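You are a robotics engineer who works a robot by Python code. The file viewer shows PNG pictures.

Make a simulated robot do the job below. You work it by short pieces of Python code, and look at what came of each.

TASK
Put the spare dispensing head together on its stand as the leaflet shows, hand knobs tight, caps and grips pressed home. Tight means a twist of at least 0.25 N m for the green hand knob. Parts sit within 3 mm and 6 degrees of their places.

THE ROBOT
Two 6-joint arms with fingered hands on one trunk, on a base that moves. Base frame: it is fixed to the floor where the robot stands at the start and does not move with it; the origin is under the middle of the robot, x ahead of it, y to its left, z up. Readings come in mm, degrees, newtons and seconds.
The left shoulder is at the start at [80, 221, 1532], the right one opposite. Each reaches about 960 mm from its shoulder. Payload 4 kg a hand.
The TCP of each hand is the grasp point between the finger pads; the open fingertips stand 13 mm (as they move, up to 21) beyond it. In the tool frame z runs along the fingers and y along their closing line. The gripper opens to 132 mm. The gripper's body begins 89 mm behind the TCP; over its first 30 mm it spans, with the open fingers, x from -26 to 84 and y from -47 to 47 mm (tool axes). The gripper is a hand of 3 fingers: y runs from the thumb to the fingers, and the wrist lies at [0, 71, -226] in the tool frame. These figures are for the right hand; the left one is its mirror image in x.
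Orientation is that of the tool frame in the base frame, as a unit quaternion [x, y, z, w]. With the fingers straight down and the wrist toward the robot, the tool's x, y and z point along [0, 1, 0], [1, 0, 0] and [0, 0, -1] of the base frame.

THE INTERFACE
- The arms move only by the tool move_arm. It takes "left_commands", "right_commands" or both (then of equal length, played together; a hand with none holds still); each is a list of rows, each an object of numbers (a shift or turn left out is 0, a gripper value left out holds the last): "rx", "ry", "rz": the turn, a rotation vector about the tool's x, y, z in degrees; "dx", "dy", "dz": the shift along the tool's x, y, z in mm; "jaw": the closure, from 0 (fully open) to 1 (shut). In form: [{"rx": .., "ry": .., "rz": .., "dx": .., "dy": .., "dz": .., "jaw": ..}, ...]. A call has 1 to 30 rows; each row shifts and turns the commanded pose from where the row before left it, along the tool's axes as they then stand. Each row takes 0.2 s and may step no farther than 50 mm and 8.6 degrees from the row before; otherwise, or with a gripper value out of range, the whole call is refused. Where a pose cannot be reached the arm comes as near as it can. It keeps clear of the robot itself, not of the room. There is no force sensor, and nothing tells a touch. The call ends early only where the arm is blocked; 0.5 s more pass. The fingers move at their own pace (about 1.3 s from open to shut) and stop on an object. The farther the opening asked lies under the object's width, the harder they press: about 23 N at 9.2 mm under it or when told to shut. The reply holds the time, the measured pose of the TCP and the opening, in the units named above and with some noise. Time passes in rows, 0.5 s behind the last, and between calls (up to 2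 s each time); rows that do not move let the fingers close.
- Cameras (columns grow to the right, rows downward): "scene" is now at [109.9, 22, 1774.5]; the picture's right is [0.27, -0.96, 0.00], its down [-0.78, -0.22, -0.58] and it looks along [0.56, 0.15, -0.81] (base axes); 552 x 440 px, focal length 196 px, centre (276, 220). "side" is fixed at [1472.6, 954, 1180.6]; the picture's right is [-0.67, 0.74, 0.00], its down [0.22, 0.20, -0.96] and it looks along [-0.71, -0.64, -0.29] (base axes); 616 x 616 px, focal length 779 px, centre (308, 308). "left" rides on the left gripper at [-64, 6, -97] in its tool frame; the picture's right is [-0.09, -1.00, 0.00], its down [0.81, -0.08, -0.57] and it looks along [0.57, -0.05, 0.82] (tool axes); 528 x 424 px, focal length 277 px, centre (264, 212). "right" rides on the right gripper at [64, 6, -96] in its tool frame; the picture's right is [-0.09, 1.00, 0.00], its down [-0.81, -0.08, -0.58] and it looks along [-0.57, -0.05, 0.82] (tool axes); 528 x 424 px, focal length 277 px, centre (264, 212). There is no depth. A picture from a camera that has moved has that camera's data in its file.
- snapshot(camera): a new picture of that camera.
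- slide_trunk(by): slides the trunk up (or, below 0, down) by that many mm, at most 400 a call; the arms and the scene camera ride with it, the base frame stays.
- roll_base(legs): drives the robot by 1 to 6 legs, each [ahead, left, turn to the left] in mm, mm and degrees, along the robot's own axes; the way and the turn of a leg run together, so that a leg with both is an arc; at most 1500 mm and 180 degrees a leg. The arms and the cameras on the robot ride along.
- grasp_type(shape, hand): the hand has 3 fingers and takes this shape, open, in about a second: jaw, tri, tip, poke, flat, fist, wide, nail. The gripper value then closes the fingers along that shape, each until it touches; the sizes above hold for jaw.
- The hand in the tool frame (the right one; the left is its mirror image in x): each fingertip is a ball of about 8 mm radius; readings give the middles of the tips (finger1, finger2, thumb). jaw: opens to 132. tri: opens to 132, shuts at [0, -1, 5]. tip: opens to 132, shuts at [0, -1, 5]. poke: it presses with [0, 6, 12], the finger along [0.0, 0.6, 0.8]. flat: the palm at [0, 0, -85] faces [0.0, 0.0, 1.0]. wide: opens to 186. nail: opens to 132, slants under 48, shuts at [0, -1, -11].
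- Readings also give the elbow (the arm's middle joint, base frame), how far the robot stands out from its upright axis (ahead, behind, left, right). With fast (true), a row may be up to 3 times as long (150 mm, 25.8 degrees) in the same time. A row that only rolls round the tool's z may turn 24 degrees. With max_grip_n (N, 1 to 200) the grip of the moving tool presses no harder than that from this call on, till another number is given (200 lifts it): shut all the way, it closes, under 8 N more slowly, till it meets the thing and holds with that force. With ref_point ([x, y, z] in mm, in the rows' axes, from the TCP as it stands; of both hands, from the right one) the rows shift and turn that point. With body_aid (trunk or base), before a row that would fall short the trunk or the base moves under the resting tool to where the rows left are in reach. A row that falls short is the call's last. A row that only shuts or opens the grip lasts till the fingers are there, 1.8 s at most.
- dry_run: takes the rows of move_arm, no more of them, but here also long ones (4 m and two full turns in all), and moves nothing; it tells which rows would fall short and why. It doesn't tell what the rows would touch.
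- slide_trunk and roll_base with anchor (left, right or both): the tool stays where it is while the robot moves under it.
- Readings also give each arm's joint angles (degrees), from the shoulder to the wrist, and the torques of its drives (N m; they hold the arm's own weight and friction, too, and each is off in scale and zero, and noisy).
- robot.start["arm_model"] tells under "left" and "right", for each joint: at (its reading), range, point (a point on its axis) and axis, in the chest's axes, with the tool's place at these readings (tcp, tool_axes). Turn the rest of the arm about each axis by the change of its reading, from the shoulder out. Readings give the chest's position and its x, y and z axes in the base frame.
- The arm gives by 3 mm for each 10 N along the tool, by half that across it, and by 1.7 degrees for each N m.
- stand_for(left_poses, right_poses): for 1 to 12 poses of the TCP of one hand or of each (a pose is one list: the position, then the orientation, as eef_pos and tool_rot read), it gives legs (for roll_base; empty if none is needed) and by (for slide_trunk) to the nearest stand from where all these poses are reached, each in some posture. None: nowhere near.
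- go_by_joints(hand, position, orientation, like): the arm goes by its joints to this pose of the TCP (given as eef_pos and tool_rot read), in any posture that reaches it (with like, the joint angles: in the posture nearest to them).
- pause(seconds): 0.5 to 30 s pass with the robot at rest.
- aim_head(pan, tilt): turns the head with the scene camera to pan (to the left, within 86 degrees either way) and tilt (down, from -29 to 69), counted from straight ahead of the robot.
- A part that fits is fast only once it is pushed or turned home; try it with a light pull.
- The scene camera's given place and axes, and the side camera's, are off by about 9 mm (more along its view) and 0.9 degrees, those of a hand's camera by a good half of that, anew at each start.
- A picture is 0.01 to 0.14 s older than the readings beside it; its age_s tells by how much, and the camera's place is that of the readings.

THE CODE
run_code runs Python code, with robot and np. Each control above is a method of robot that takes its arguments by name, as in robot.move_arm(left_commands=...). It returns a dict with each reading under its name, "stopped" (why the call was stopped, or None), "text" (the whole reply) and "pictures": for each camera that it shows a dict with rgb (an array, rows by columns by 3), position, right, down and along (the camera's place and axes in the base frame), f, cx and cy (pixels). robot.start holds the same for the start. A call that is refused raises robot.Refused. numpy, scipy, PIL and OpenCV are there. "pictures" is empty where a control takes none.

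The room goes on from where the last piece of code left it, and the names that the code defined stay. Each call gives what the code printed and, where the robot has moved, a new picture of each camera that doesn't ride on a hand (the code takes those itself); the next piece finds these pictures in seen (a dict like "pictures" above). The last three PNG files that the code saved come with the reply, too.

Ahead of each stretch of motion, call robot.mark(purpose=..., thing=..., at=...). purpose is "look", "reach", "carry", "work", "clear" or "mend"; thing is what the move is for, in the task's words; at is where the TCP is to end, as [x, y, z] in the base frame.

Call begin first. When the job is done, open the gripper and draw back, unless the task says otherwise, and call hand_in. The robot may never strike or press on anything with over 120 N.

Request:
begin()

```text
The code runs in /workdir/runs/start0.
time: 0.0
left_eef_pos: [278.3, 423.1, 802.4]
left_tool_rot: [0.707, 0.707, 0.0, -0.001]
left_width: 131.9
left_shape: jaw
left_fingertips: [[-10.8, 73.7, 5.1], [12.1, 73.4, 5.2], [-0.6, -75.4, 4.2]]
left_joint angles: [37.2, -3.4, 0.0, 78.0, -23.9, -106.9, -37.5]
left_joint torques: [-0.25, 6.84, -0.58, 6.43, -0.25, -0.45, -0.07]
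left_elbow: [91.8, 230.6, 1154.9]
right_eef_pos: [363.3, -221.5, 803.1]
right_tool_rot: [0.707, 0.707, -0.001, -0.001]
right_width: 131.8
right_shape: jaw
right_fingertips: [[11.9, 73.7, 4.2], [-11.7, 73.8, 5.1], [-0.1, -75.2, 4.0]]
right_joint angles: [0.0, -0.7, 0.0, 75.2, 0.0, -114.5, 0.0]
right_joint torques: [0.1, 7.9, -0.23, 6.17, 0.09, -0.43, 0.09]
right_elbow: [115.1, -219.9, 1155.8]
trunk travel left (down, up): [-784.0, 56.0]
robot x, y, heading: [2.5, -1.7, 0.2]
stands out: [489.0, 290.0, 479.0, 292.0]
chest position: [2.1, 1.1, 1532.3]
chest axes: [[1.0, 0.0, -0.0014], [0.0, 1.0, -0.0004], [0.0014, 0.0004, 1.0]]
head pan, tilt: [15.4, 54.3]
at 0 s; pictures: scene, side
```

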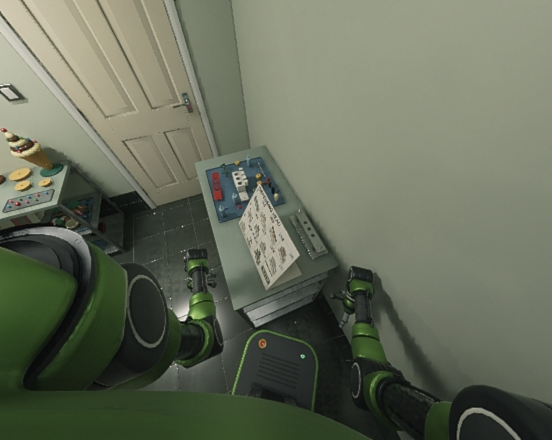

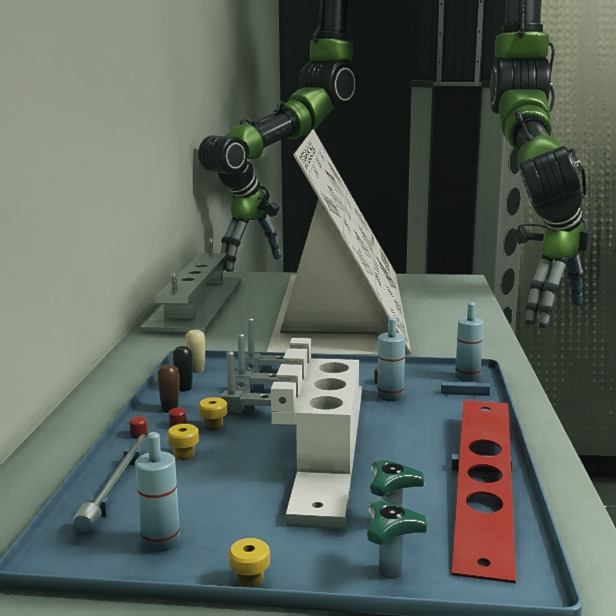

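```python
from PIL import Image
import cv2, json
print(robot.start.keys())
print(robot.start['arm_model'])
print(robot.start['text'][:300])
def save(p,name,scale=2,crop=None):
    im=p['rgb'] if isinstance(p,dict) else p
    if crop is not None:
        x0,y0,x1,y1=crop; im=im[y0:y1,x0:x1]
    im=cv2.resize(np.ascontiguousarray(im),None,fx=scale,fy=scale,interpolation=cv2.INTER_CUBIC)
    Image.fromarray(im).save(name)
P0=robot.start['pictures']
for k in P0: print(k,{a:b for a,b in P0[k].items() if a!='rgb'})
save(P0['scene'],'a.png',5,(170,120,370,340))
save(P0['side'],'b.png',2)
r=robot.snapshot(camera='left'); print(r.keys()); save(r['pictures']['left'],'c.png',2)
```

```text
dict_keys(['stopped', 'text', 'time', 'left_eef_pos', 'left_tool_rot', 'left_width', 'left_shape', 'left_fingertips', 'left_joint angles', 'left_joint torques', 'left_elbow', 'right_eef_pos', 'right_tool_rot', 'right_width', 'right_shape', 'right_fingertips', 'right_joint angles', 'right_joint torques', 'right_elbow', 'trunk travel left (down, up)', 'robot x, y, heading', 'stands out', 'chest position', 'chest axes', 'head pan, tilt', 'pictures', 'arm_model'])
{'left': {'at': [37.2, -3.36, 0.0, 78.01, -23.95, -106.89, -37.54], 'range': [[-107.0, 107.0], [-66.0, 124.0], [0.0, 0.0], [2.0, 147.0], [-164.0, 164.0], [-115.0, 115.0], [-172.0, 172.0]], 'point': [[77.6, 220.2, 103.9], [77.8, 220.3, 0.3], [72.7, 216.3, -112.0], [91.0, 230.0, -376.2], [167.2, 287.8, -441.7], [345.9, 423.4, -502.9], [301.0, 423.4, -556.6]], 'axis': [[-0.0014, -0.0004, 1.0], [0.6046, -0.7966, 0.0006], [0.0, 0.0, 0.0], [0.6046, -0.7966, 0.0006], [-0.7685, -0.5831, 0.2634], [0.4675, -0.7928, -0.391], [0.6413, -0.0003, 0.7673]], 'slides': [False, False, False, False, False, False, False], 'tcp': [275.6, 423.5, -728.7], 'tool_axes':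 [[0.0, 1.0, 0.0004], [1.0, 0.0, 0.0019], [0.0019, 0.0004, -1.0]]}, 'right': {'at': [0.0, -0.69, 0.0, 75.19, 0.0, -114.48, 0.0], 'range': [[-107.0, 107.0], [-66.0, 124.0], [0.0, 0.0], [2.0, 147.0], [-164.0, 164.0], [-115.0, 115.0], [-172.0, 172.0]], 'point': [[77.6, -221.4, 103.8], [77.8, -221.4, 0.2], [76.6, -221.3, -112.3], [111.8, -221.3, -375.2], [207.2, -221.2, -440.9], [431.4, -221.2, -502.7], [386.5, -221.2, -556.4]], 'axis': [[0.0014, 0.0004, -1.0], [0.0, -1.0, -0.0004], [0.0, 0.0, 0.0], [0.0, -1.0, -0.0004], [0.964, 0.0001, -0.2658], [0.0, -1.0, -0.0003], [-0.6413, 0.0002, -0.7673]], 'slides': [False, False, False, False, False, False, False], 'tcp': [361.1, -221.1, -728.4], 'tool_axes': [[0.0, 1.0, 0.0003], [1.0, 0.0, 0.002], [0.002, 0.0003, -1.0]]}}
time: 0.0
left_eef_pos: [278.3, 423.1, 802.4]
left_tool_rot: [0.707, 0.707, 0.0, -0.001]
left_width: 131.9
left_shape: jaw
left_fingertips: [[-10.8, 73.7, 5.1], [12.1, 73.4, 5.2], [-0.6, -75.4, 4.2]]
left_joint angles: [37.2, -3.4, 0.0, 78.0, -23.9, -106.9, -37.5]
left_joint torques: [-0.25, 6.84, -
scene {'position': array([ 109.9,   22. , 1774.5]), 'right': array([ 0.2651, -0.9642,  0.    ]), 'down': array([-0.7842, -0.2156, -0.5818]), 'along': array([ 0.561 ,  0.1543, -0.8133]), 'f': 195.6, 'cx': 276.0, 'cy': 220.0, 'age_s': 0.038}
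right {'position': array([ 368.7, -156.7,  898.5]), 'right': array([ 0.9958, -0.0916,  0.0013]), 'down': array([-0.0756, -0.8141,  0.5758]), 'along': array([-0.0517, -0.5734, -0.8176]), 'f': 276.9, 'cx': 264.0, 'cy': 212.0, 'age_s': 0.037}
left {'position': array([284.9, 360.7, 898.4]), 'right': array([-0.9957, -0.0922,  0.0013]), 'down': array([-0.0747,  0.8149,  0.5748]), 'along': array([-0.054 ,  0.5722, -0.8183]), 'f': 276.9, 'cx': 264.0, 'cy': 212.0, 'age_s': 0.042}
side {'position': array([1472.6,  954. , 1180.6]), 'right': array([-0.6709,  0.7415,  0.    ]), 'down': array([ 0.2182,  0.1974, -0.9557]), 'along': array([-0.7087, -0.6412, -0.2943]), 'f': 778.8, 'cx': 308.0, 'cy': 308.0, 'age_s': 0.054}
dict_keys(['stopped', 'text', 'taken', 'pictures'])
at 0 s; pictures: a.png, b.png, c.png
```

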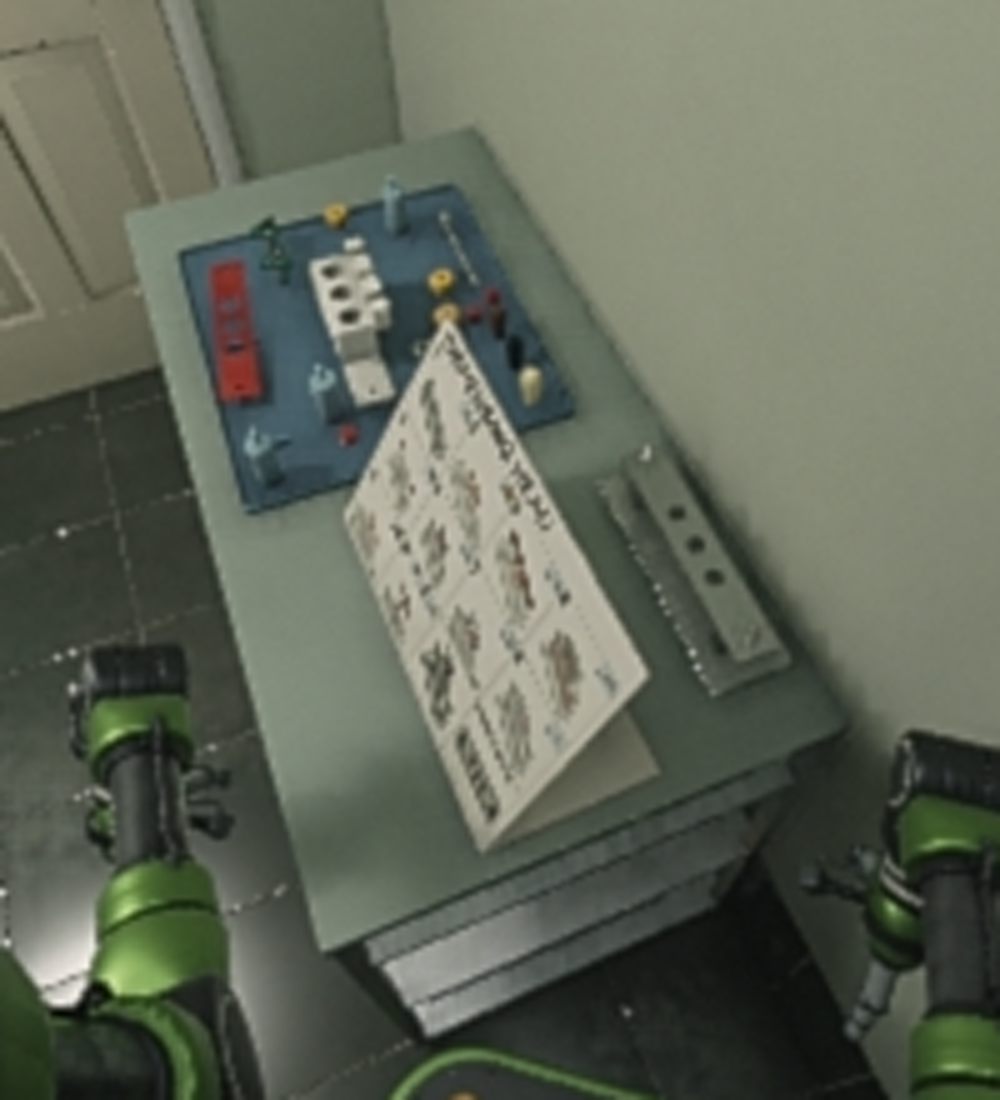

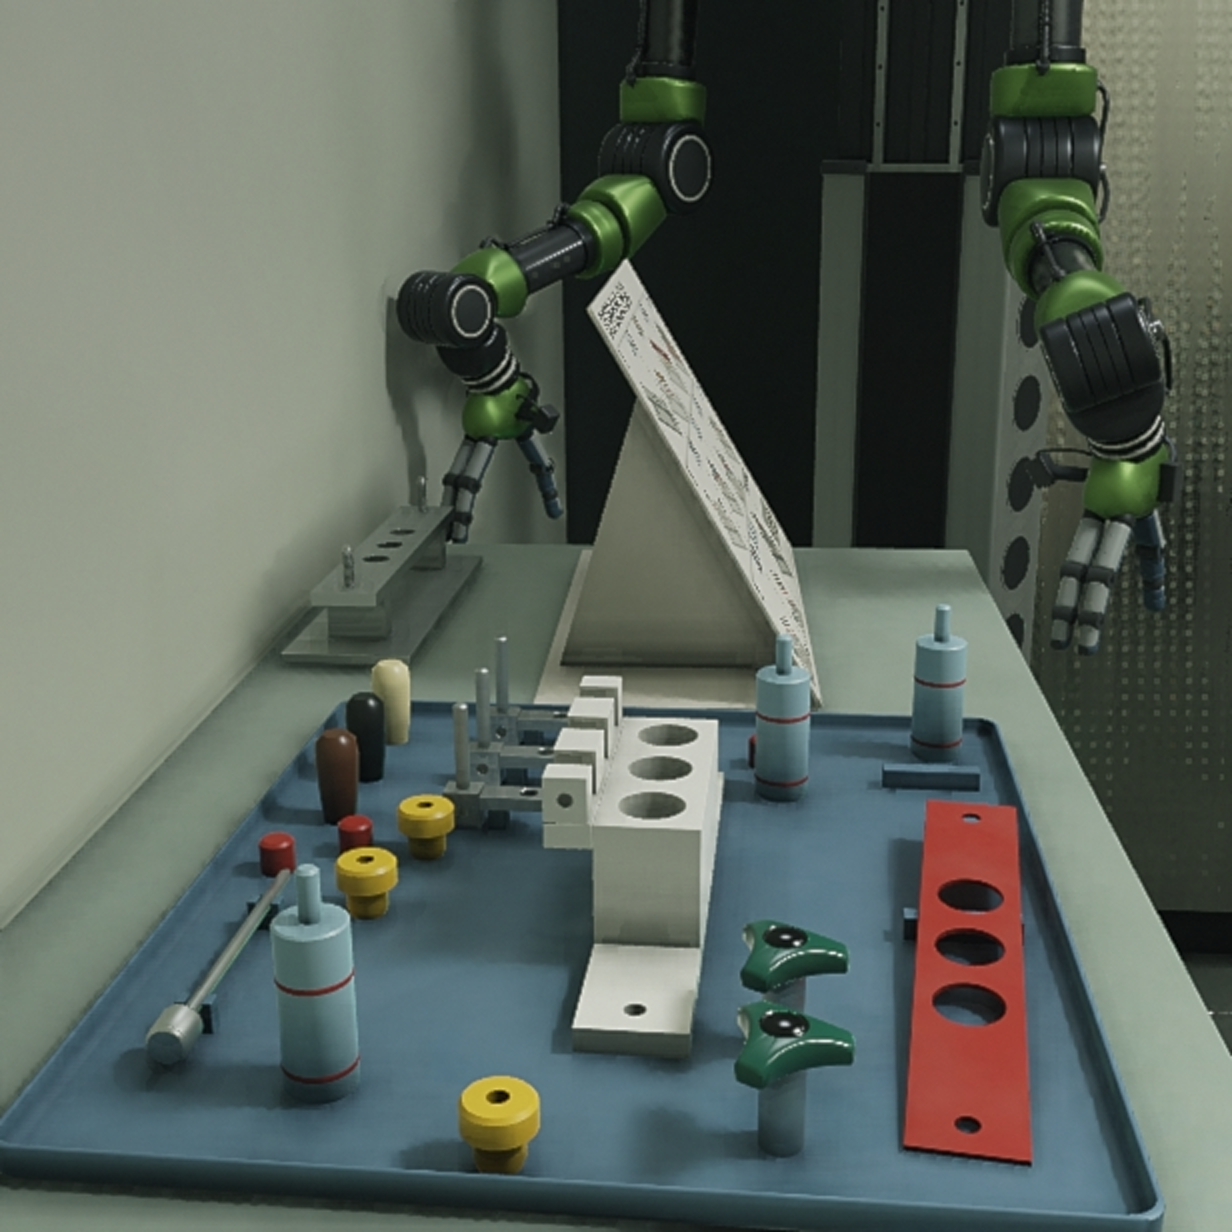

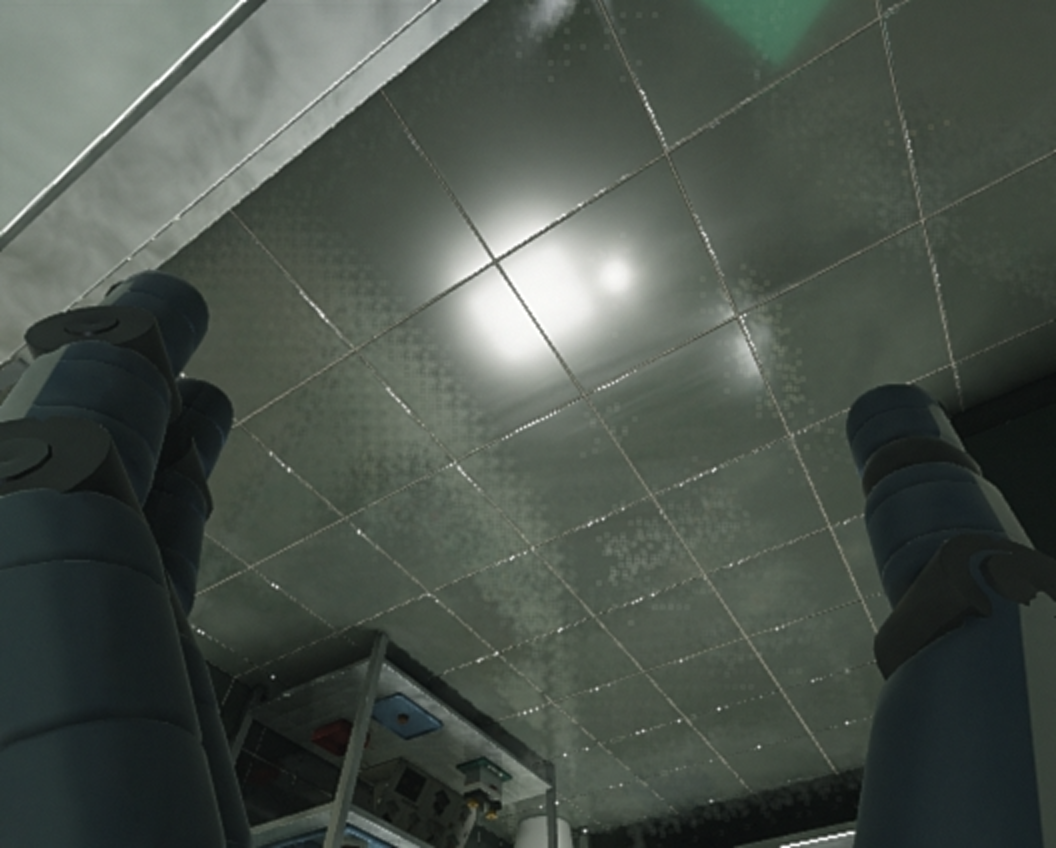

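```python
from scipy.spatial.transform import Rotation as Rot
np.set_printoptions(precision=1,suppress=True,linewidth=160)
def ray(p,u,v):
    d=np.array(p['along'])+np.array(p['right'])*(u-p['cx'])/p['f']+np.array(p['down'])*(v-p['cy'])/p['f']
    return np.array(p['position'],float),d/np.linalg.norm(d)
def proj(p,X):
    d=np.asarray(X,float)-p['position']; z=d@p['along']
    return np.stack([p['cx']+p['f']*(d@p['right'])/z,p['cy']+p['f']*(d@p['down'])/z],-1)
def onz(p,u,v,z):
    o,d=ray(p,u,v); return o+d*(z-o[2])/d[2]
def tri(obs):
    A=np.zeros((3,3));b=np.zeros(3);rs=[ray(*o) for o in obs]
    for o,d in rs:
        M=np.eye(3)-np.outer(d,d);A+=M;b+=M@o
    X=np.linalg.solve(A,b)
    return X,[round(float(np.linalg.norm(np.cross(X-o,d))),1) for o,d in rs]
sc,sd=P0['scene'],P0['side']
S=lambda x,y:(170+x/5,120+y/5)
pts={'tab_nl':(S(325,950),(484,275)),'tray_nl':(S(247,512),(494,360)),'tray_nr':(S(574,412),(170,352)),'tray_fl':(S(180,255),(580,605)),'tray_fr':(S(455,186),(0,572)),'ynoz':(S(335,212),(250,548)),'leaf_top_far':(S(450,320),(313,130)),'leaf_top_near':(S(648,675),(294,154)),'hole':(S(341,291),(329,384))}
for k,(a,b) in pts.items(): print(k,tri([(sc,*a),(sd,*b)]))
for k,a in dict(fl=S(125,213),fr=S(472,128),nl=S(325,950),nr=S(848,725),st=S(695,545),lb1=S(345,512),lb2=S(483,852)).items(): print(k,onz(sc,*a,860))
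```

```text
tab_nl (array([233.8, 257.5, 816.6]), [8.6, 8.6])
tray_nl (array([651.9, 517.6, 835.5]), [2.9, 2.9])
tray_nr (array([898.3, 186.9, 834.5]), [6.7, 6.7])
tray_fl (array([1033.7,  795.6,  843.3]), [1.7, 1.7])
tray_fr (array([1274.6,  467.9,  843.6]), [10.2, 10.2])
ynoz (array([1155.4,  606.9,  863.1]), [4.4, 4.4])
leaf_top_far (array([ 741.3,  285.5, 1110.9]), [11.9, 11.9])
leaf_top_near (array([ 474.5,   20.4, 1038.1]), [1.6, 1.6])
hole (array([965.3, 515.4, 901.1]), [4.4, 4.4])
fl [1079.6  899.9  860. ]
fr [1413.   475.4  860. ]
nl [232.2 239.6 860. ]
nr [ 560.6 -179.6  860. ]
st [730.    2.1 860. ]
lb1 [668.6 394.3 860. ]
lb2 [347.8 132.  860. ]
at 0 s; pictures: none, as the robot has not moved
```

```python
def ortho(p,z,x0,x1,y0,y1,res):
    # picture: up = +x, left = +y
    xs=np.arange(x1,x0,-res);ys=np.arange(y1,y0,-res)
    X,Y=np.meshgrid(xs,ys,indexing='ij')
    Pn=np.stack([X,Y,np.full_like(X,z,dtype=float)],-1)
    uv=proj(p,Pn).astype(np.float32)
    ok=((Pn-p['position'])@p['along'])>0
    im=cv2.remap(np.ascontiguousarray(p['rgb']),uv[...,0]-0.5,uv[...,1]-0.5,cv2.INTER_CUBIC)
    im[~ok]=0
    return im
ims=[]
for k in ['scene','left','right']:
    im=ortho(P0[k],0,-1500,2500,-1200,2500,6.0)
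    im=np.clip(im.astype(float)*1.8,0,255).astype(np.uint8)
    for g in range(-1500,2501,500):
        cv2.line(im,(0,int((2500-g)/6)),(im.shape[1],int((2500-g)/6)),(255,255,0) if g==0 else (90,90,200),1)
        cv2.line(im,(int((2500-g)/6),0),(int((2500-g)/6),im.shape[0]),(255,255,0) if g==0 else (90,90,200),1)
    ims.append(im)
Image.fromarray(np.hstack(ims)).save('a.png')
save(P0['right'],'b.png',2)
save(P0['scene'],'c.png',2)
```

```text
at 0 s; pictures: a.png, b.png, c.png
```

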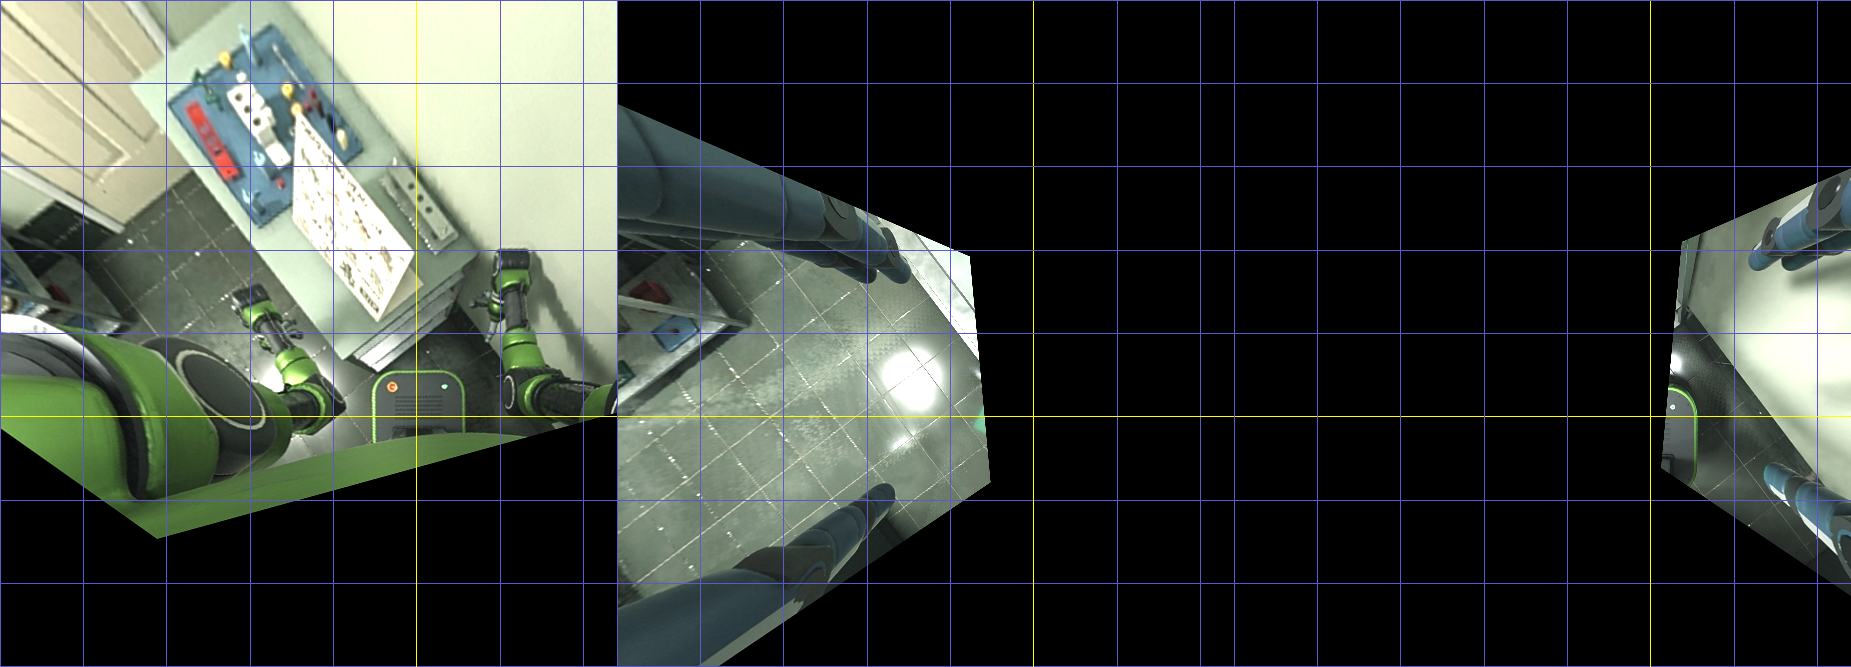

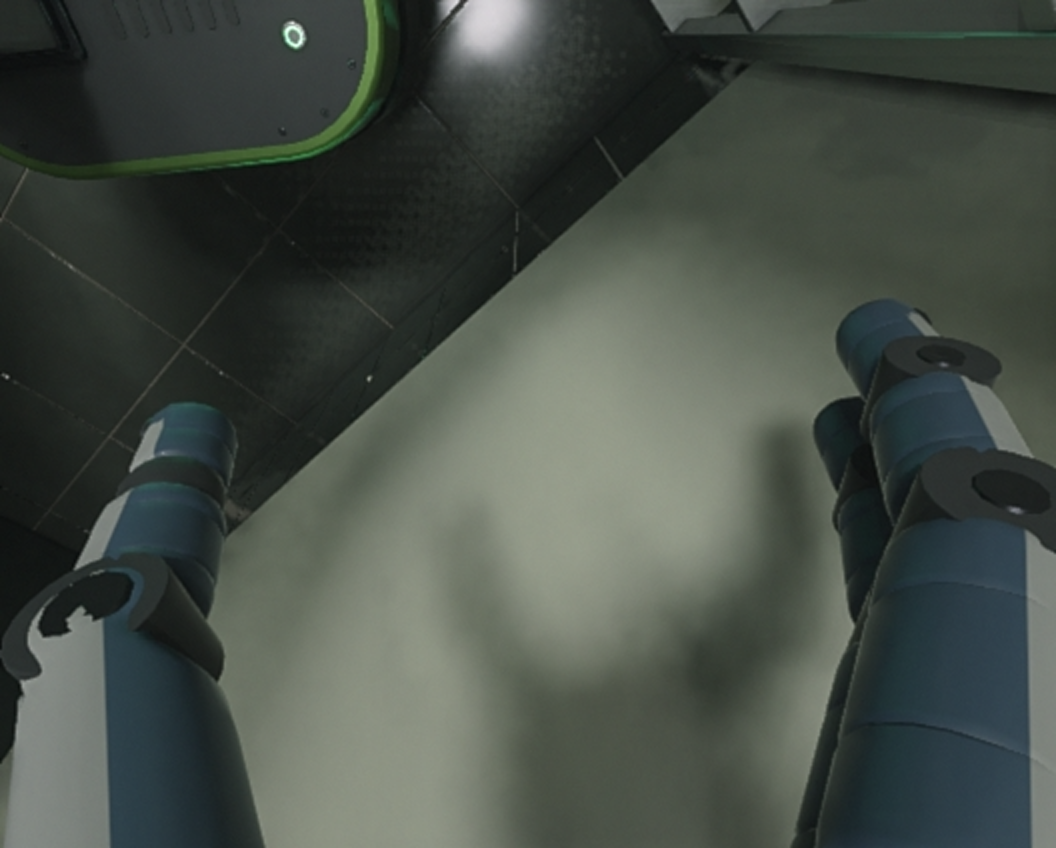

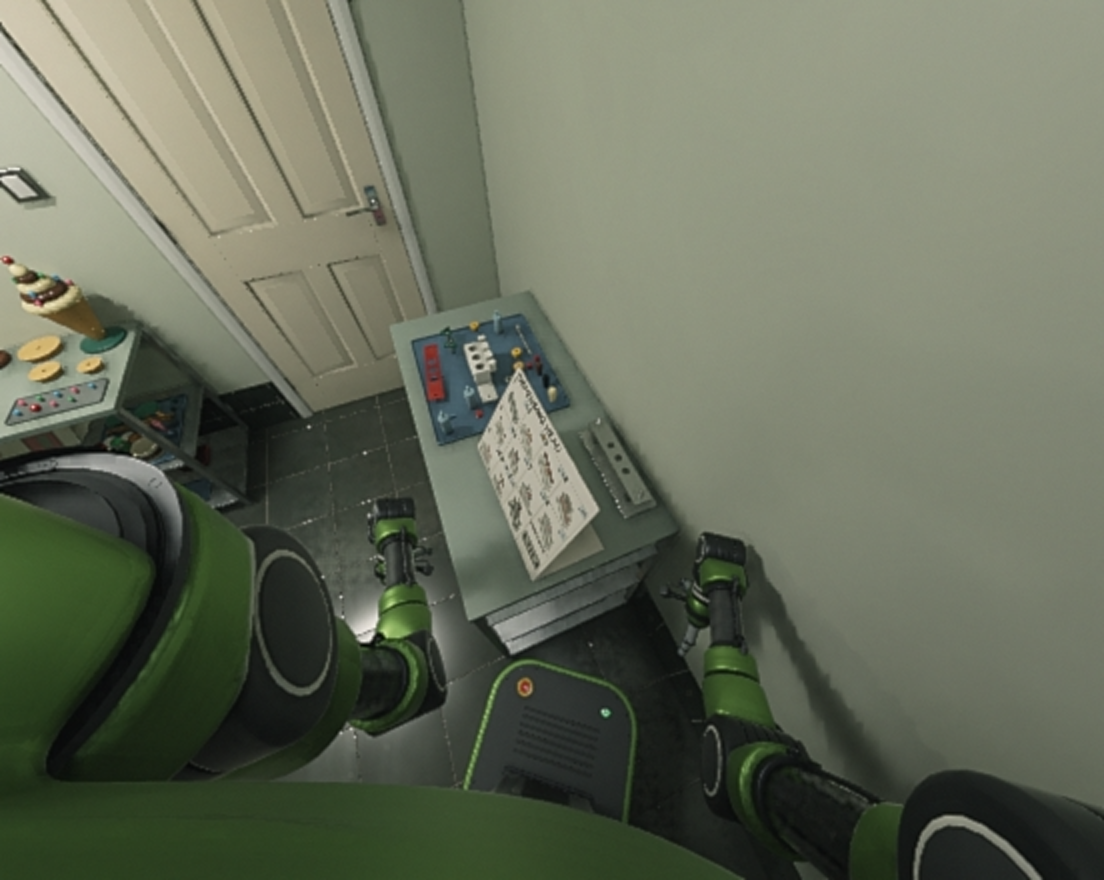

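```python
from scipy.optimize import least_squares
AM=robot.start['arm_model']
IDX=[0,1,3,4,5,6]
def orthon(M):
    U,_,Vt=np.linalg.svd(M);return U@Vt
def rod(a,t):
    K=np.array([[0,-a[2],a[1]],[a[2],0,-a[0]],[-a[1],a[0],0]]);return np.eye(3)+np.sin(t)*K+(1-np.cos(t))*K@K
MOD={}
for h in ['left','right']:
    m=AM[h]
    MOD[h]=dict(at=np.array(m['at'])[IDX],rng=np.array(m['range'])[IDX],pt=np.array(m['point'])[IDX],ax=np.array([np.array(a)/np.linalg.norm(a) for a in np.array(m['axis'])[IDX]]),tcp=np.array(m['tcp']),R=orthon(np.array(m['tool_axes']).T))
def fk(h,q,full=False):
    m=MOD[h];R=np.eye(3);t=np.zeros(3);pts=[];axs=[]
    for i in range(6):
        pts.append(R@m['pt'][i]+t);axs.append(R@m['ax'][i])
        Ri=rod(m['ax'][i],np.radians(q[i]-m['at'][i]))
        t=t+R@(m['pt'][i]-Ri@m['pt'][i]);R=R@Ri
    p=R@m['tcp']+t;Rt=R@m['R']
    return (p,Rt,np.array(pts),np.array(axs)) if full else (p,Rt)
def ik(h,p,R,q0,it=60,lim=True):
    q=np.array(q0,float);m=MOD[h]
    for k in range(it):
        pp,RR,pts,axs=fk(h,q,True)
        e=np.r_[p-pp,300*Rot.from_matrix(R@RR.T).as_rotvec()]
        if np.linalg.norm(e)<0.05:break
        J=np.vstack([np.cross(axs,pp-pts).T,300*axs.T])
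        dq=np.degrees(np.linalg.solve(J.T@J+25*np.eye(6),J.T@e))
        s=np.abs(dq).max()
        if s>25:dq*=25/s
        q=q+dq
        if lim:q=np.clip(q,m['rng'][:,0],m['rng'][:,1])
    return q,float(np.linalg.norm(e))
def margin(h,q):
    r=MOD[h]['rng'];return float(np.minimum(q-r[:,0],r[:,1]-q).min())
def ik_all(h,p,R,n=14,seed=0):
    rs=np.random.RandomState(seed);out=[];r=MOD[h]['rng']
    for k in range(n):
        q0=np.array([rs.uniform(-50,50),rs.uniform(0,60),rs.uniform(40,110),rs.uniform(-150,150),rs.uniform(-100,100),rs.uniform(-160,160)])
        q,e=ik(h,p,R,q0)
        if e<0.5 and not any(np.abs(q-o).max()<3 for o in out):out.append(q)
    return out
def Rdown(yaw,tilt=0,roll=0):
    # fingers down, tool y at angle yaw (from ahead, to the left); tilt>0 swings the fingers ahead; roll>0 swings them to the left
    R0=np.array([[0,1,0],[1,0,0],[0,0,-1.]])
    return rod([1,0,0],np.radians(roll))@rod([0,1,0],-np.radians(tilt))@rod([0,0,1],np.radians(yaw))@R0
for h in MOD: print(h,MOD[h]['R'].T@(MOD[h]['pt'][4]-MOD[h]['tcp']),MOD[h]['R'].T@MOD[h]['ax'][5])
for pos in [(350,-221,-400),(550,-150,-500),(750,-150,-450)]:
  for yaw in range(-180,180,45):
    print(pos,yaw,[q.round() for q in ik_all('right',np.array(pos,float),Rdown(yaw))])
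```

```text
left [  -0.    70.7 -225.7] [ 0.   0.6 -0.8]
right [  -0.    70.8 -225.6] [-0.  -0.6  0.8]
(350, -221, -400) -180 []
(350, -221, -400) -135 [array([  13.,  -14.,  145.,   34., -105.,  139.]), array([  13.,  -14.,  145., -146.,  105.,  -41.])]
(350, -221, -400) -90 []
(350, -221, -400) -45 []
(350, -221, -400) 0 []
(350, -221, -400) 45 []
(350, -221, -400) 90 []
(350, -221, -400) 135 [array([-13., -14., 145., 146., 105.,  41.]), array([ -13.,  -14.,  145.,  -34., -105., -139.])]
(550, -150, -500) -180 [array([ -10.,    6.,  106.,   -7.,  -73., -170.])]
(550, -150, -500) -135 [array([ -3.,   8., 104.,  26., -81., 141.]), array([  -3.,    8.,  104., -154.,   81.,  -39.])]
(550, -150, -500) -90 [array([  -0.,   15.,   94.,   42., -105.,  103.]), array([  -0.,   15.,   94., -138.,  105.,  -77.])]
(550, -150, -500) -45 []
(550, -150, -500) 0 []
(550, -150, -500) 45 []
(550, -150, -500) 90 [array([-17.,  19.,  89., 138., 114.,  91.]), array([ -17.,   19.,   89.,  -42., -114.,  -89.])]
(550, -150, -500) 135 [array([-16.,  11., 100., 146.,  89.,  55.]), array([ -16.,   11.,  100.,  -34.,  -89., -125.])]
(750, -150, -450) -180 []
(750, -150, -450) -135 [array([ -2.,  42.,  59.,  28., -72., 135.]), array([  -2.,   42.,   59., -152.,   72.,  -45.])]
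(750, -150, -450) -90 [array([ -0.,  56.,  33.,  40., -89.,  89.]), array([  -0.,   56.,   33., -140.,   89.,  -91.])]
(750, -150, -450) -45 []
(750, -150, -450) 0 []
(750, -150, -450) 45 []
(750, -150, -450) 90 []
(750, -150, -450) 135 [array([-11.,  44.,  54., 147.,  76.,  57.]), array([ -11.,   44.,   54.,  -33.,  -76., -123.])]
at 0 s; pictures: none, as the robot has not moved
```

```python
from scipy.spatial.transform import Slerp
ST=dict(robot.start)
def upd(r):
    for k,v in r.items():
        if k not in('pictures',):ST[k]=v
    return r
def pose(h): return np.array(ST[h+'_eef_pos'],float),Rot.from_quat(ST[h+'_tool_rot']).as_matrix()
def chest(): return np.array(ST['chest position'],float),orthon(np.array(ST['chest axes'],float).T)
def qnow(h): return np.array(ST[h+'_joint angles'],float)[IDX]
def interp(p0,R0,p1,R1,n,ease=True):
    rv=Rot.from_matrix(R0.T@R1).as_rotvec();out=[]
    for i in range(1,n+1):
        s=i/n
        if ease:s=0.5*s+0.5*(0.5-0.5*np.cos(np.pi*s))
        out.append((p0+(p1-p0)*s,R0@Rot.from_rotvec(rv*s).as_matrix()))
    return out
def torows(p0,R0,path,jaws=None):
    rows=[]
    for i,(p,R) in enumerate(path):
        d=R0.T@(p-p0);rv=np.degrees(Rot.from_matrix(R0.T@R).as_rotvec())
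        row=dict(dx=float(d[0]),dy=float(d[1]),dz=float(d[2]),rx=float(rv[0]),ry=float(rv[1]),rz=float(rv[2]))
        if jaws is not None and jaws[i] is not None:row['jaw']=float(jaws[i])
        rows.append(row);p0,R0=p,R
    return rows
def track(h,path,q0=None,ch=None):
    c,Rc=chest() if ch is None else ch
    q=qnow(h) if q0 is None else q0;out=[]
    for p,R in path:
        q,e=ik(h,Rc.T@(p-c),Rc.T@R,q);out.append(np.r_[q,e,margin(h,q)])
    return np.array(out)
pR,RR=pose('right');pL,RL=pose('left')
pathR=interp(pR,RR,np.array([420,-190,1060.]),Rdown(90,28),16)
pathL=interp(pL,RL,np.array([420,260,1060.]),Rdown(-90,28),16)
print(track('right',pathR));print(track('left',pathL))
print(robot.dry_run(left_commands=torows(pL,RL,pathL),right_commands=torows(pR,RR,pathR))['text'])
```

```text
[[  -1.1   -1.2   77.4   -2.1 -115.    -2.     4.     0. ]
 [  -2.7   -2.1   80.7   -4.7 -115.    -4.4   12.2    0. ]
 [  -4.7   -3.2   84.5   -7.9 -115.    -7.5   20.6    0. ]
 [  -6.8   -4.4   88.6  -11.7 -115.   -11.4   28.1    0. ]
 [  -9.1   -5.6   92.9  -15.9 -115.   -16.    33.8    0. ]
 [ -11.4   -6.9   97.3  -20.5 -115.   -21.2   36.4    0. ]
 [ -13.7   -8.2  101.7  -25.3 -115.   -27.    35.2    0. ]
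 [ -15.9   -9.5  105.9  -30.1 -115.   -33.    29.5    0. ]
 [ -17.8  -10.8  110.   -34.5 -115.   -39.2   19.6    0. ]
 [ -19.5  -12.   113.9  -38.4 -115.   -45.2    6.2    0. ]
 [ -20.9  -13.2  117.6  -41.6 -113.5  -50.9    0.     1.5]
 [ -21.9  -14.3  120.9  -44.2 -110.8  -56.1    0.     4.2]
 [ -22.6  -15.3  123.8  -46.  -108.   -60.8    0.     7. ]
 [ -23.1  -16.1  126.2  -47.2 -105.3  -64.9    0.     9.7]
 [ -23.3  -16.8  128.3  -47.9 -102.9  -68.3    0.    12.1]
 [ -23.3  -17.3  129.8  -48.3 -100.9  -71.1    0.    14.1]]
[[  34.8   -4.7   81.1  -24.7 -107.2  -38.5    0.     7.8]
 [  32.3   -6.5   85.1  -25.8 -107.4  -40.2    0.     7.6]
 [  29.3   -8.5   89.6  -27.1 -107.4  -42.2    0.     7.6]
 [  25.9  -10.4   94.3  -28.7 -107.2  -44.5    0.     7.8]
 [  22.2  -12.4   99.   -30.3 -106.8  -47.     0.     8.2]
 [  18.2  -14.2  103.7  -32.1 -106.2  -49.6    0.     8.8]
 [  14.1  -15.9  108.2  -34.  -105.2  -52.5    0.     9.8]
 [  10.1  -17.3  112.4  -36.  -104.   -55.6    0.    11. ]
 [   6.4  -18.4  116.3  -37.8 -102.6  -58.9    0.    12.4]
 [   3.   -19.3  119.8  -39.5 -100.8  -62.3    0.    14.2]
 [  -0.   -19.9  122.8  -40.9  -99.   -65.8    0.    16. ]
 [  -2.5  -20.3  125.5  -42.   -97.   -69.2    0.    18. ]
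 [  -4.4  -20.5  127.7  -42.7  -95.   -72.6    0.    19.3]
 [  -5.9  -20.6  129.6  -43.2  -93.1  -75.6    0.    17.4]
 [  -7.   -20.5  131.1  -43.3  -91.4  -78.3    0.    15.9]
 [  -7.8  -20.4  132.2  -43.3  -90.   -80.6    0.    14.8]]
right hand would fall short: row 2, 3, 4, 5, 6, 7 (row 2: joint 5 at its end (1 is at the shoulder); short by 14.0 mm and 4.0 degrees; another posture of the arm reaches the last pose; with body_aid the robot looks for a place from which the rows are in reach)
left fingertips at the last pose, as now bent (base frame): [[410.0, 187.0, 1050.0], [431.0, 187.0, 1062.0], [420.0, 336.0, 1056.0]]
right fingertips at the last pose, as now bent (base frame): [[410.0, -115.0, 1050.0], [431.0, -115.0, 1061.0], [420.0, -264.0, 1056.0]]
at 0 s; pictures: scene, side
```

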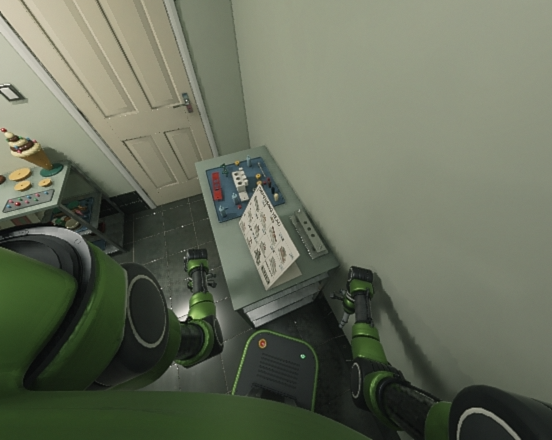

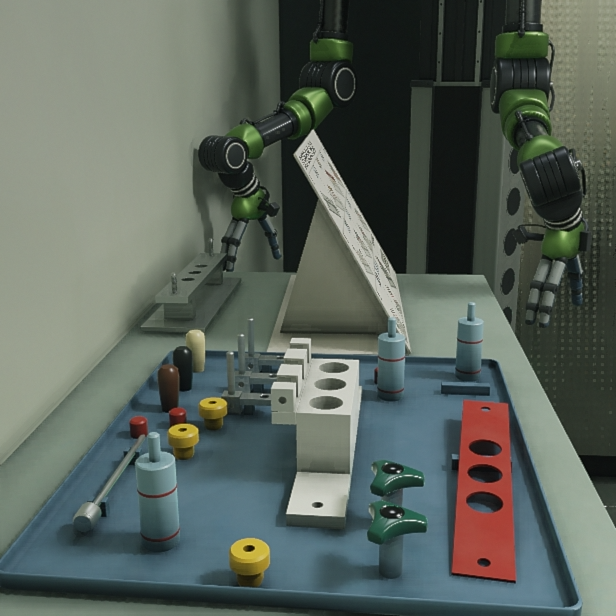

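```python
def ease(s): return 0.4*s+0.6*(0.5-0.5*np.cos(np.pi*s))
def jpath(h,q0,q1,n):
    c,Rc=chest();out=[]
    for i in range(1,n+1):
        p,R=fk(h,q0+(q1-q0)*ease(i/n));out.append((c+Rc@p,Rc@R))
    return out
def ikw(h,p,R,q0=None):
    c,Rc=chest();return ik(h,Rc.T@(np.array(p,float)-c),Rc.T@R,qnow(h) if q0 is None else q0)
qR,e1=ikw('right',[400,-160,1060],Rdown(90,28),[-23,-17,130,-48,-100,-71]);qL,e2=ikw('left',[400,390,1060],Rdown(-90,28),[-8,-20,132,-43,-90,-80])
print(qR,e1,qL,e2)
pathR=jpath('right',qnow('right'),qR,16);pathL=jpath('left',qnow('left'),qL,16)
U=np.array([0.79,0.615,0]);W=np.array([0.615,-0.79,0])
for (p,R),(p2,R2) in zip(pathR,pathL):
    t=[p+R@np.array(v) for v in([0,82,10],[0,-84,10],[0,71,-226])];t2=[p2+R2@np.array(v) for v in([0,82,10],[0,-84,10])]
    print(np.array([[x@U,x@W,x[2]] for x in t]).round().ravel(),np.array([[x@U,x@W,x[2]] for x in t2]).round().ravel())
rR=torows(pR,RR,pathR);rL=torows(pL,RL,pathL)
print(robot.dry_run(left_commands=rL,right_commands=rR)['text'])
print(max(np.linalg.norm([r['rx'],r['ry'],r['rz']]) for r in rR+rL))
```

```text
[ -31.4  -18.   130.4  -50.1 -106.5  -65.9] 0.022262070299928247 [  24.6  -20.6  132.3  -27.2  -72.4 -105.3] 9.50593173107214e-05
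[ 223.  445.  800.   86.  350.  796.  209.  435. 1036.] [ 548. -107.  799.  421. -215.  795.]
[ 232.  442.  809.   90.  357.  800.  213.  427. 1044.] [ 552.  -98.  809.  432. -212.  798.]
[ 244.  438.  822.   95.  366.  806.  217.  418. 1055.] [ 557.  -86.  822.  446. -209.  803.]
[ 256.  431.  836.  101.  375.  815.  221.  406. 1069.] [ 560.  -73.  837.  463. -205.  811.]
[ 268.  422.  854.  108.  385.  827.  224.  392. 1084.] [ 563.  -58.  855.  481. -199.  821.]
[ 279.  410.  874.  116.  396.  842.  226.  377. 1101.] [ 563.  -44.  876.  500. -193.  835.]
[ 288.  397.  895.  125.  406.  860.  226.  361. 1120.] [ 561.  -31.  898.  520. -185.  853.]
[ 294.  383.  917.  135.  415.  881.  225.  344. 1139.] [ 556.  -19.  920.  538. -177.  874.]
[ 297.  369.  939.  143.  422.  905.  221.  327. 1159.] [ 550.   -9.  943.  555. -169.  897.]
[ 297.  355.  961.  151.  428.  930.  216.  311. 1178.] [ 543.   -2.  964.  570. -160.  923.]
[ 295.  343.  981.  158.  433.  955.  210.  296. 1197.] [ 535.    3.  985.  582. -152.  949.]
[ 291.  333. 1000.  163.  436.  980.  203.  283. 1214.] [ 528.    6. 1003.  592. -145.  975.]
[ 286.  324. 1017.  166.  438. 1003.  195.  272. 1229.] [ 522.    7. 1019.  600. -138.  999.]
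[ 281.  318. 1031.  168.  440. 1023.  188.  263. 1242.] [ 516.    7. 1032.  605. -133. 1020.]
[ 276.  313. 1043.  169.  441. 1039.  182.  256. 1252.] [ 512.    6. 1043.  609. -129. 1038.]
[ 272.  310. 1051.  170.  442. 1051.  177.  251. 1260.] [ 509.    6. 1051.  611. -126. 1051.]
every row is in reach
left fingertips at the last pose, as now bent (base frame): [[390.0, 317.0, 1050.0], [412.0, 317.0, 1061.0], [400.0, 466.0, 1056.0]]
right fingertips at the last pose, as now bent (base frame): [[390.0, -85.0, 1049.0], [411.0, -85.0, 1061.0], [400.0, -234.0, 1056.0]]
8.112972401780603
at 0 s; pictures: scene, side
```

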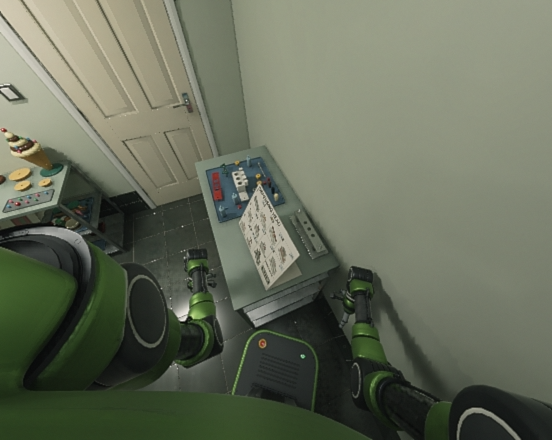

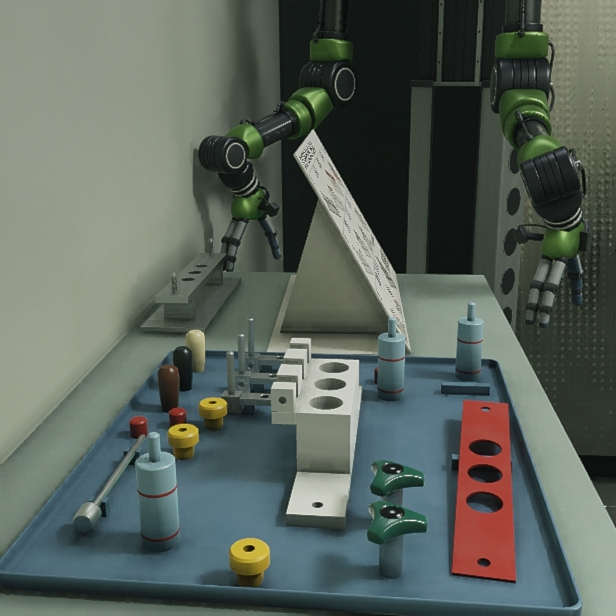

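```python
n=len(pathL)
pathL2=[(p+(-35*W+np.array([0,0,15]))*np.sin(np.pi*(i+1)/n),R) for i,(p,R) in enumerate(pathL)]
print(track('left',pathL2)[:,-2:].T)
rL=torows(pL,RL,pathL2)
robot.mark(purpose='look',thing='leaflet',at=[400,-160,1060])
r=upd(robot.move_arm(left_commands=rL,right_commands=rR));print(r['text'])
print(pathL2[-1][0],pathR[-1][0])
PA={k:robot.snapshot(camera=k)['pictures'][k] for k in['left','right']}
save(PA['left'],'a.png',2);save(PA['right'],'b.png',2)
```

```text
[[ 0.   0.   0.   0.   0.   0.   0.   0.   0.   0.   0.   0.   0.   0.   0.   0. ]
 [ 9.2 10.6 12.5 14.8 17.3 20.1 23.  26.  28.9 30.3 26.4 22.9 19.9 17.5 15.8 14.7]]
time: 3.9
left_eef_pos: [400.1, 390.1, 1059.8]
left_tool_rot: [0.971, -0.001, 0.241, 0.0]
left_width: 131.9
left_shape: jaw
left_fingertips: [[-10.8, 73.7, 5.1], [12.1, 73.4, 5.2], [-0.6, -75.4, 4.2]]
left_joint angles: [24.9, -20.6, 0.0, 132.6, -26.8, -72.6, -105.8]
left_joint torques: [-0.33, 2.82, -0.59, 7.53, -0.15, 0.57, -0.01]
left_elbow: [-7.5, 180.3, 1165.7]
right_eef_pos: [399.1, -159.2, 1059.1]
right_tool_rot: [0.003, 0.97, 0.0, 0.244]
right_width: 131.8
right_shape: jaw
right_fingertips: [[11.9, 73.7, 4.2], [-11.7, 73.8, 5.1], [-0.1, -75.2, 4.0]]
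right_joint angles: [-31.9, -18.1, 0.0, 130.6, -50.4, -106.8, -65.4]
right_joint torques: [-0.29, 2.28, -0.23, 7.16, -0.63, 0.37, 0.22]
right_elbow: [8.8, -266.1, 1165.7]
left joints allow a turn about the tool's z of: [10.0, -60.0]
right joints allow a turn about the tool's z of: [10.0, -100.0]
trunk travel left (down, up): [-784.0, 56.0]
robot x, y, heading: [2.5, -1.7, 0.2]
stands out: [424.0, 290.0, 477.0, 339.0]
chest position: [1.6, -1.0, 1531.3]
chest axes: [[1.0, 0.0, -0.0007], [0.0, 1.0, -0.0002], [0.0007, 0.0002, 1.0]]
head pan, tilt: [15.4, 54.3]
[ 400.  390. 1060.] [ 400. -160. 1060.]
at 4 s; pictures: scene, side, a.png, b.png
```

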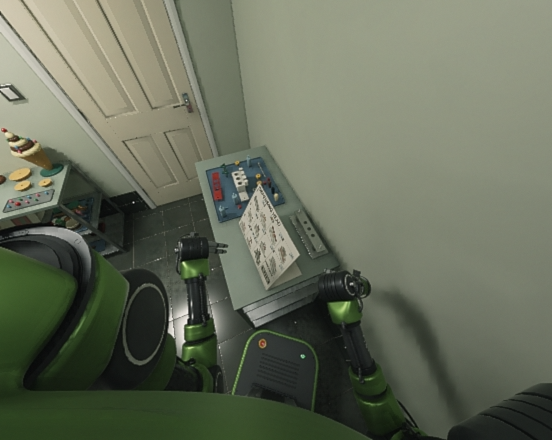

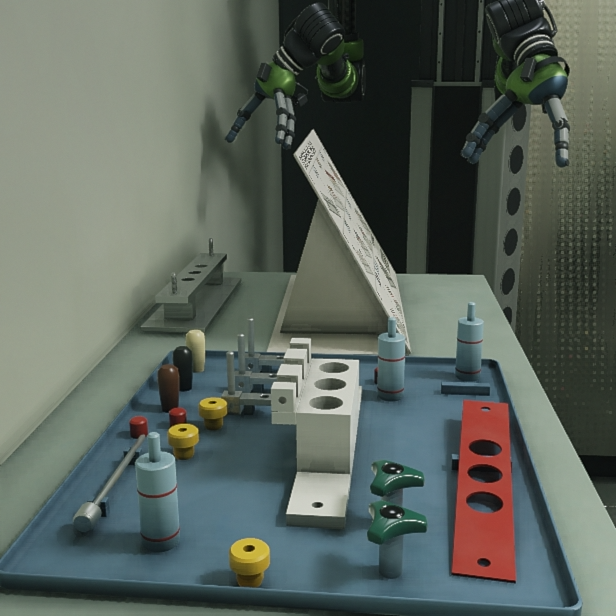

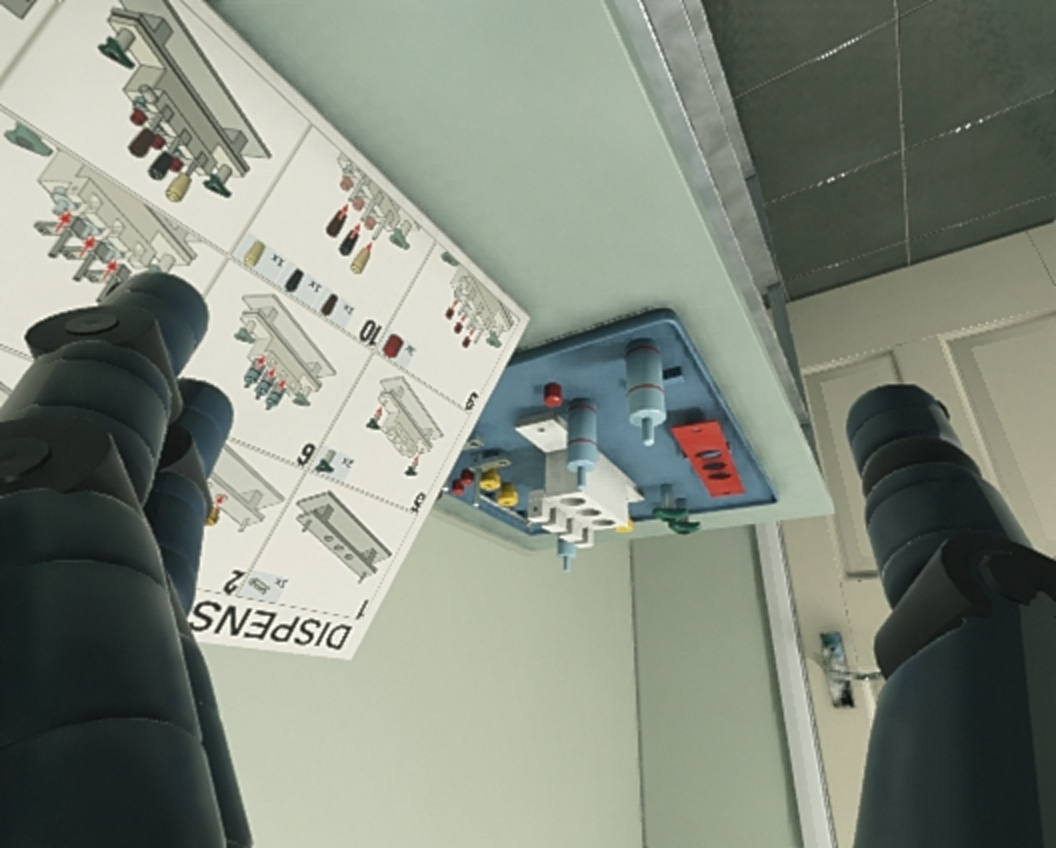

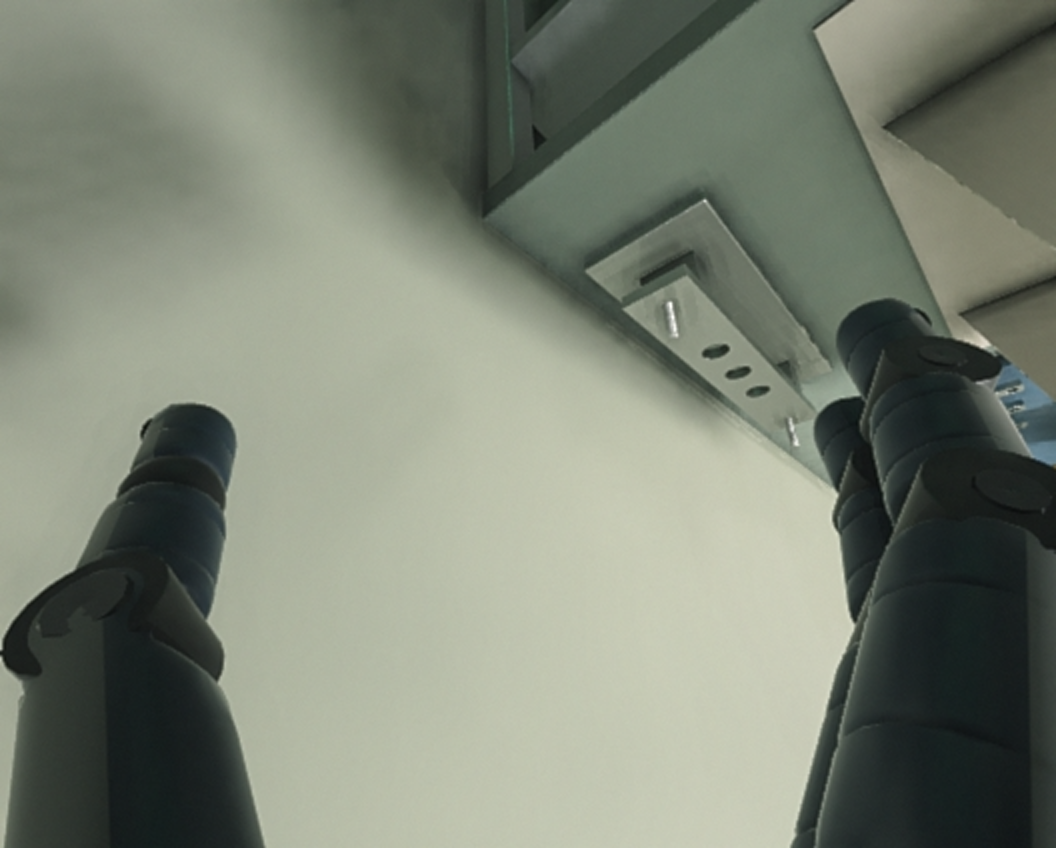

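```python
def twist_for(d,turn):
    th=np.radians(turn)
    if abs(th)<1e-4:return np.array(d)
    V=np.array([[np.sin(th),-(1-np.cos(th))],[1-np.cos(th),np.sin(th)]])/th
    return np.linalg.solve(V,d)
l2=twist_for(420*U[:2],-52.3);print(l2)
robot.mark(purpose='look',thing='leaflet',at=[150,200,1060])
r=upd(robot.roll_base(legs=[[-300,330,0],[float(l2[0]),float(l2[1]),-52.3]]));print(r['text'])
PB={k:robot.snapshot(camera=k)['pictures'][k] for k in['left','right','scene']}
save(PB['left']['rgb'][::-1,::-1],'a.png',2);save(PB['right']['rgb'][::-1,::-1],'b.png',2)
b=np.array(ST['robot x, y, heading']);print(b[:2]@U[:2],b[:2]@W[:2])
```

```text
[190.5 391.5]
time: 10.9
left_eef_pos: [116.2, 701.0, 1060.6]
left_tool_rot: [0.97, -0.004, 0.242, 0.0]
left_width: 131.9
left_shape: jaw
left_fingertips: [[-10.8, 73.7, 5.1], [12.1, 73.4, 5.2], [-0.6, -75.4, 4.2]]
left_joint angles: [25.0, -20.7, 0.0, 132.6, -26.7, -72.3, -105.9]
left_joint torques: [-0.25, 2.47, -0.65, 7.81, -0.22, 0.53, 0.02]
left_elbow: [-291.3, 495.1, 1168.0]
right_eef_pos: [112.3, 150.1, 1059.3]
right_tool_rot: [0.005, 0.97, -0.001, 0.244]
right_width: 131.8
right_shape: jaw
right_fingertips: [[11.9, 73.7, 4.2], [-11.7, 73.8, 5.1], [-0.1, -75.2, 4.0]]
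right_joint angles: [-31.9, -18.1, 0.0, 130.5, -50.4, -106.8, -65.3]
right_joint torques: [-0.02, 2.86, -0.18, 6.88, -0.58, 0.3, 0.16]
right_elbow: [-274.1, 50.1, 1164.0]
trunk travel left (down, up): [-784.0, 56.0]
robot x, y, heading: [-285.5, 314.4, -0.5]
stands out: [424.0, 290.0, 477.0, 338.0]
chest position: [-285.1, 312.7, 1531.1]
chest axes: [[1.0, -0.0061, -0.0008], [0.0061, 1.0, -0.0002], [0.0008, 0.0002, 1.0]]
head pan, tilt: [15.4, 54.3]
stopped in leg 1: the robot was blocked (the scanner: something stands in the base's way); the commanded pose is now the measured one
-32.189000000000036 -423.9585
at 11 s; pictures: scene, side, a.png, b.png
```

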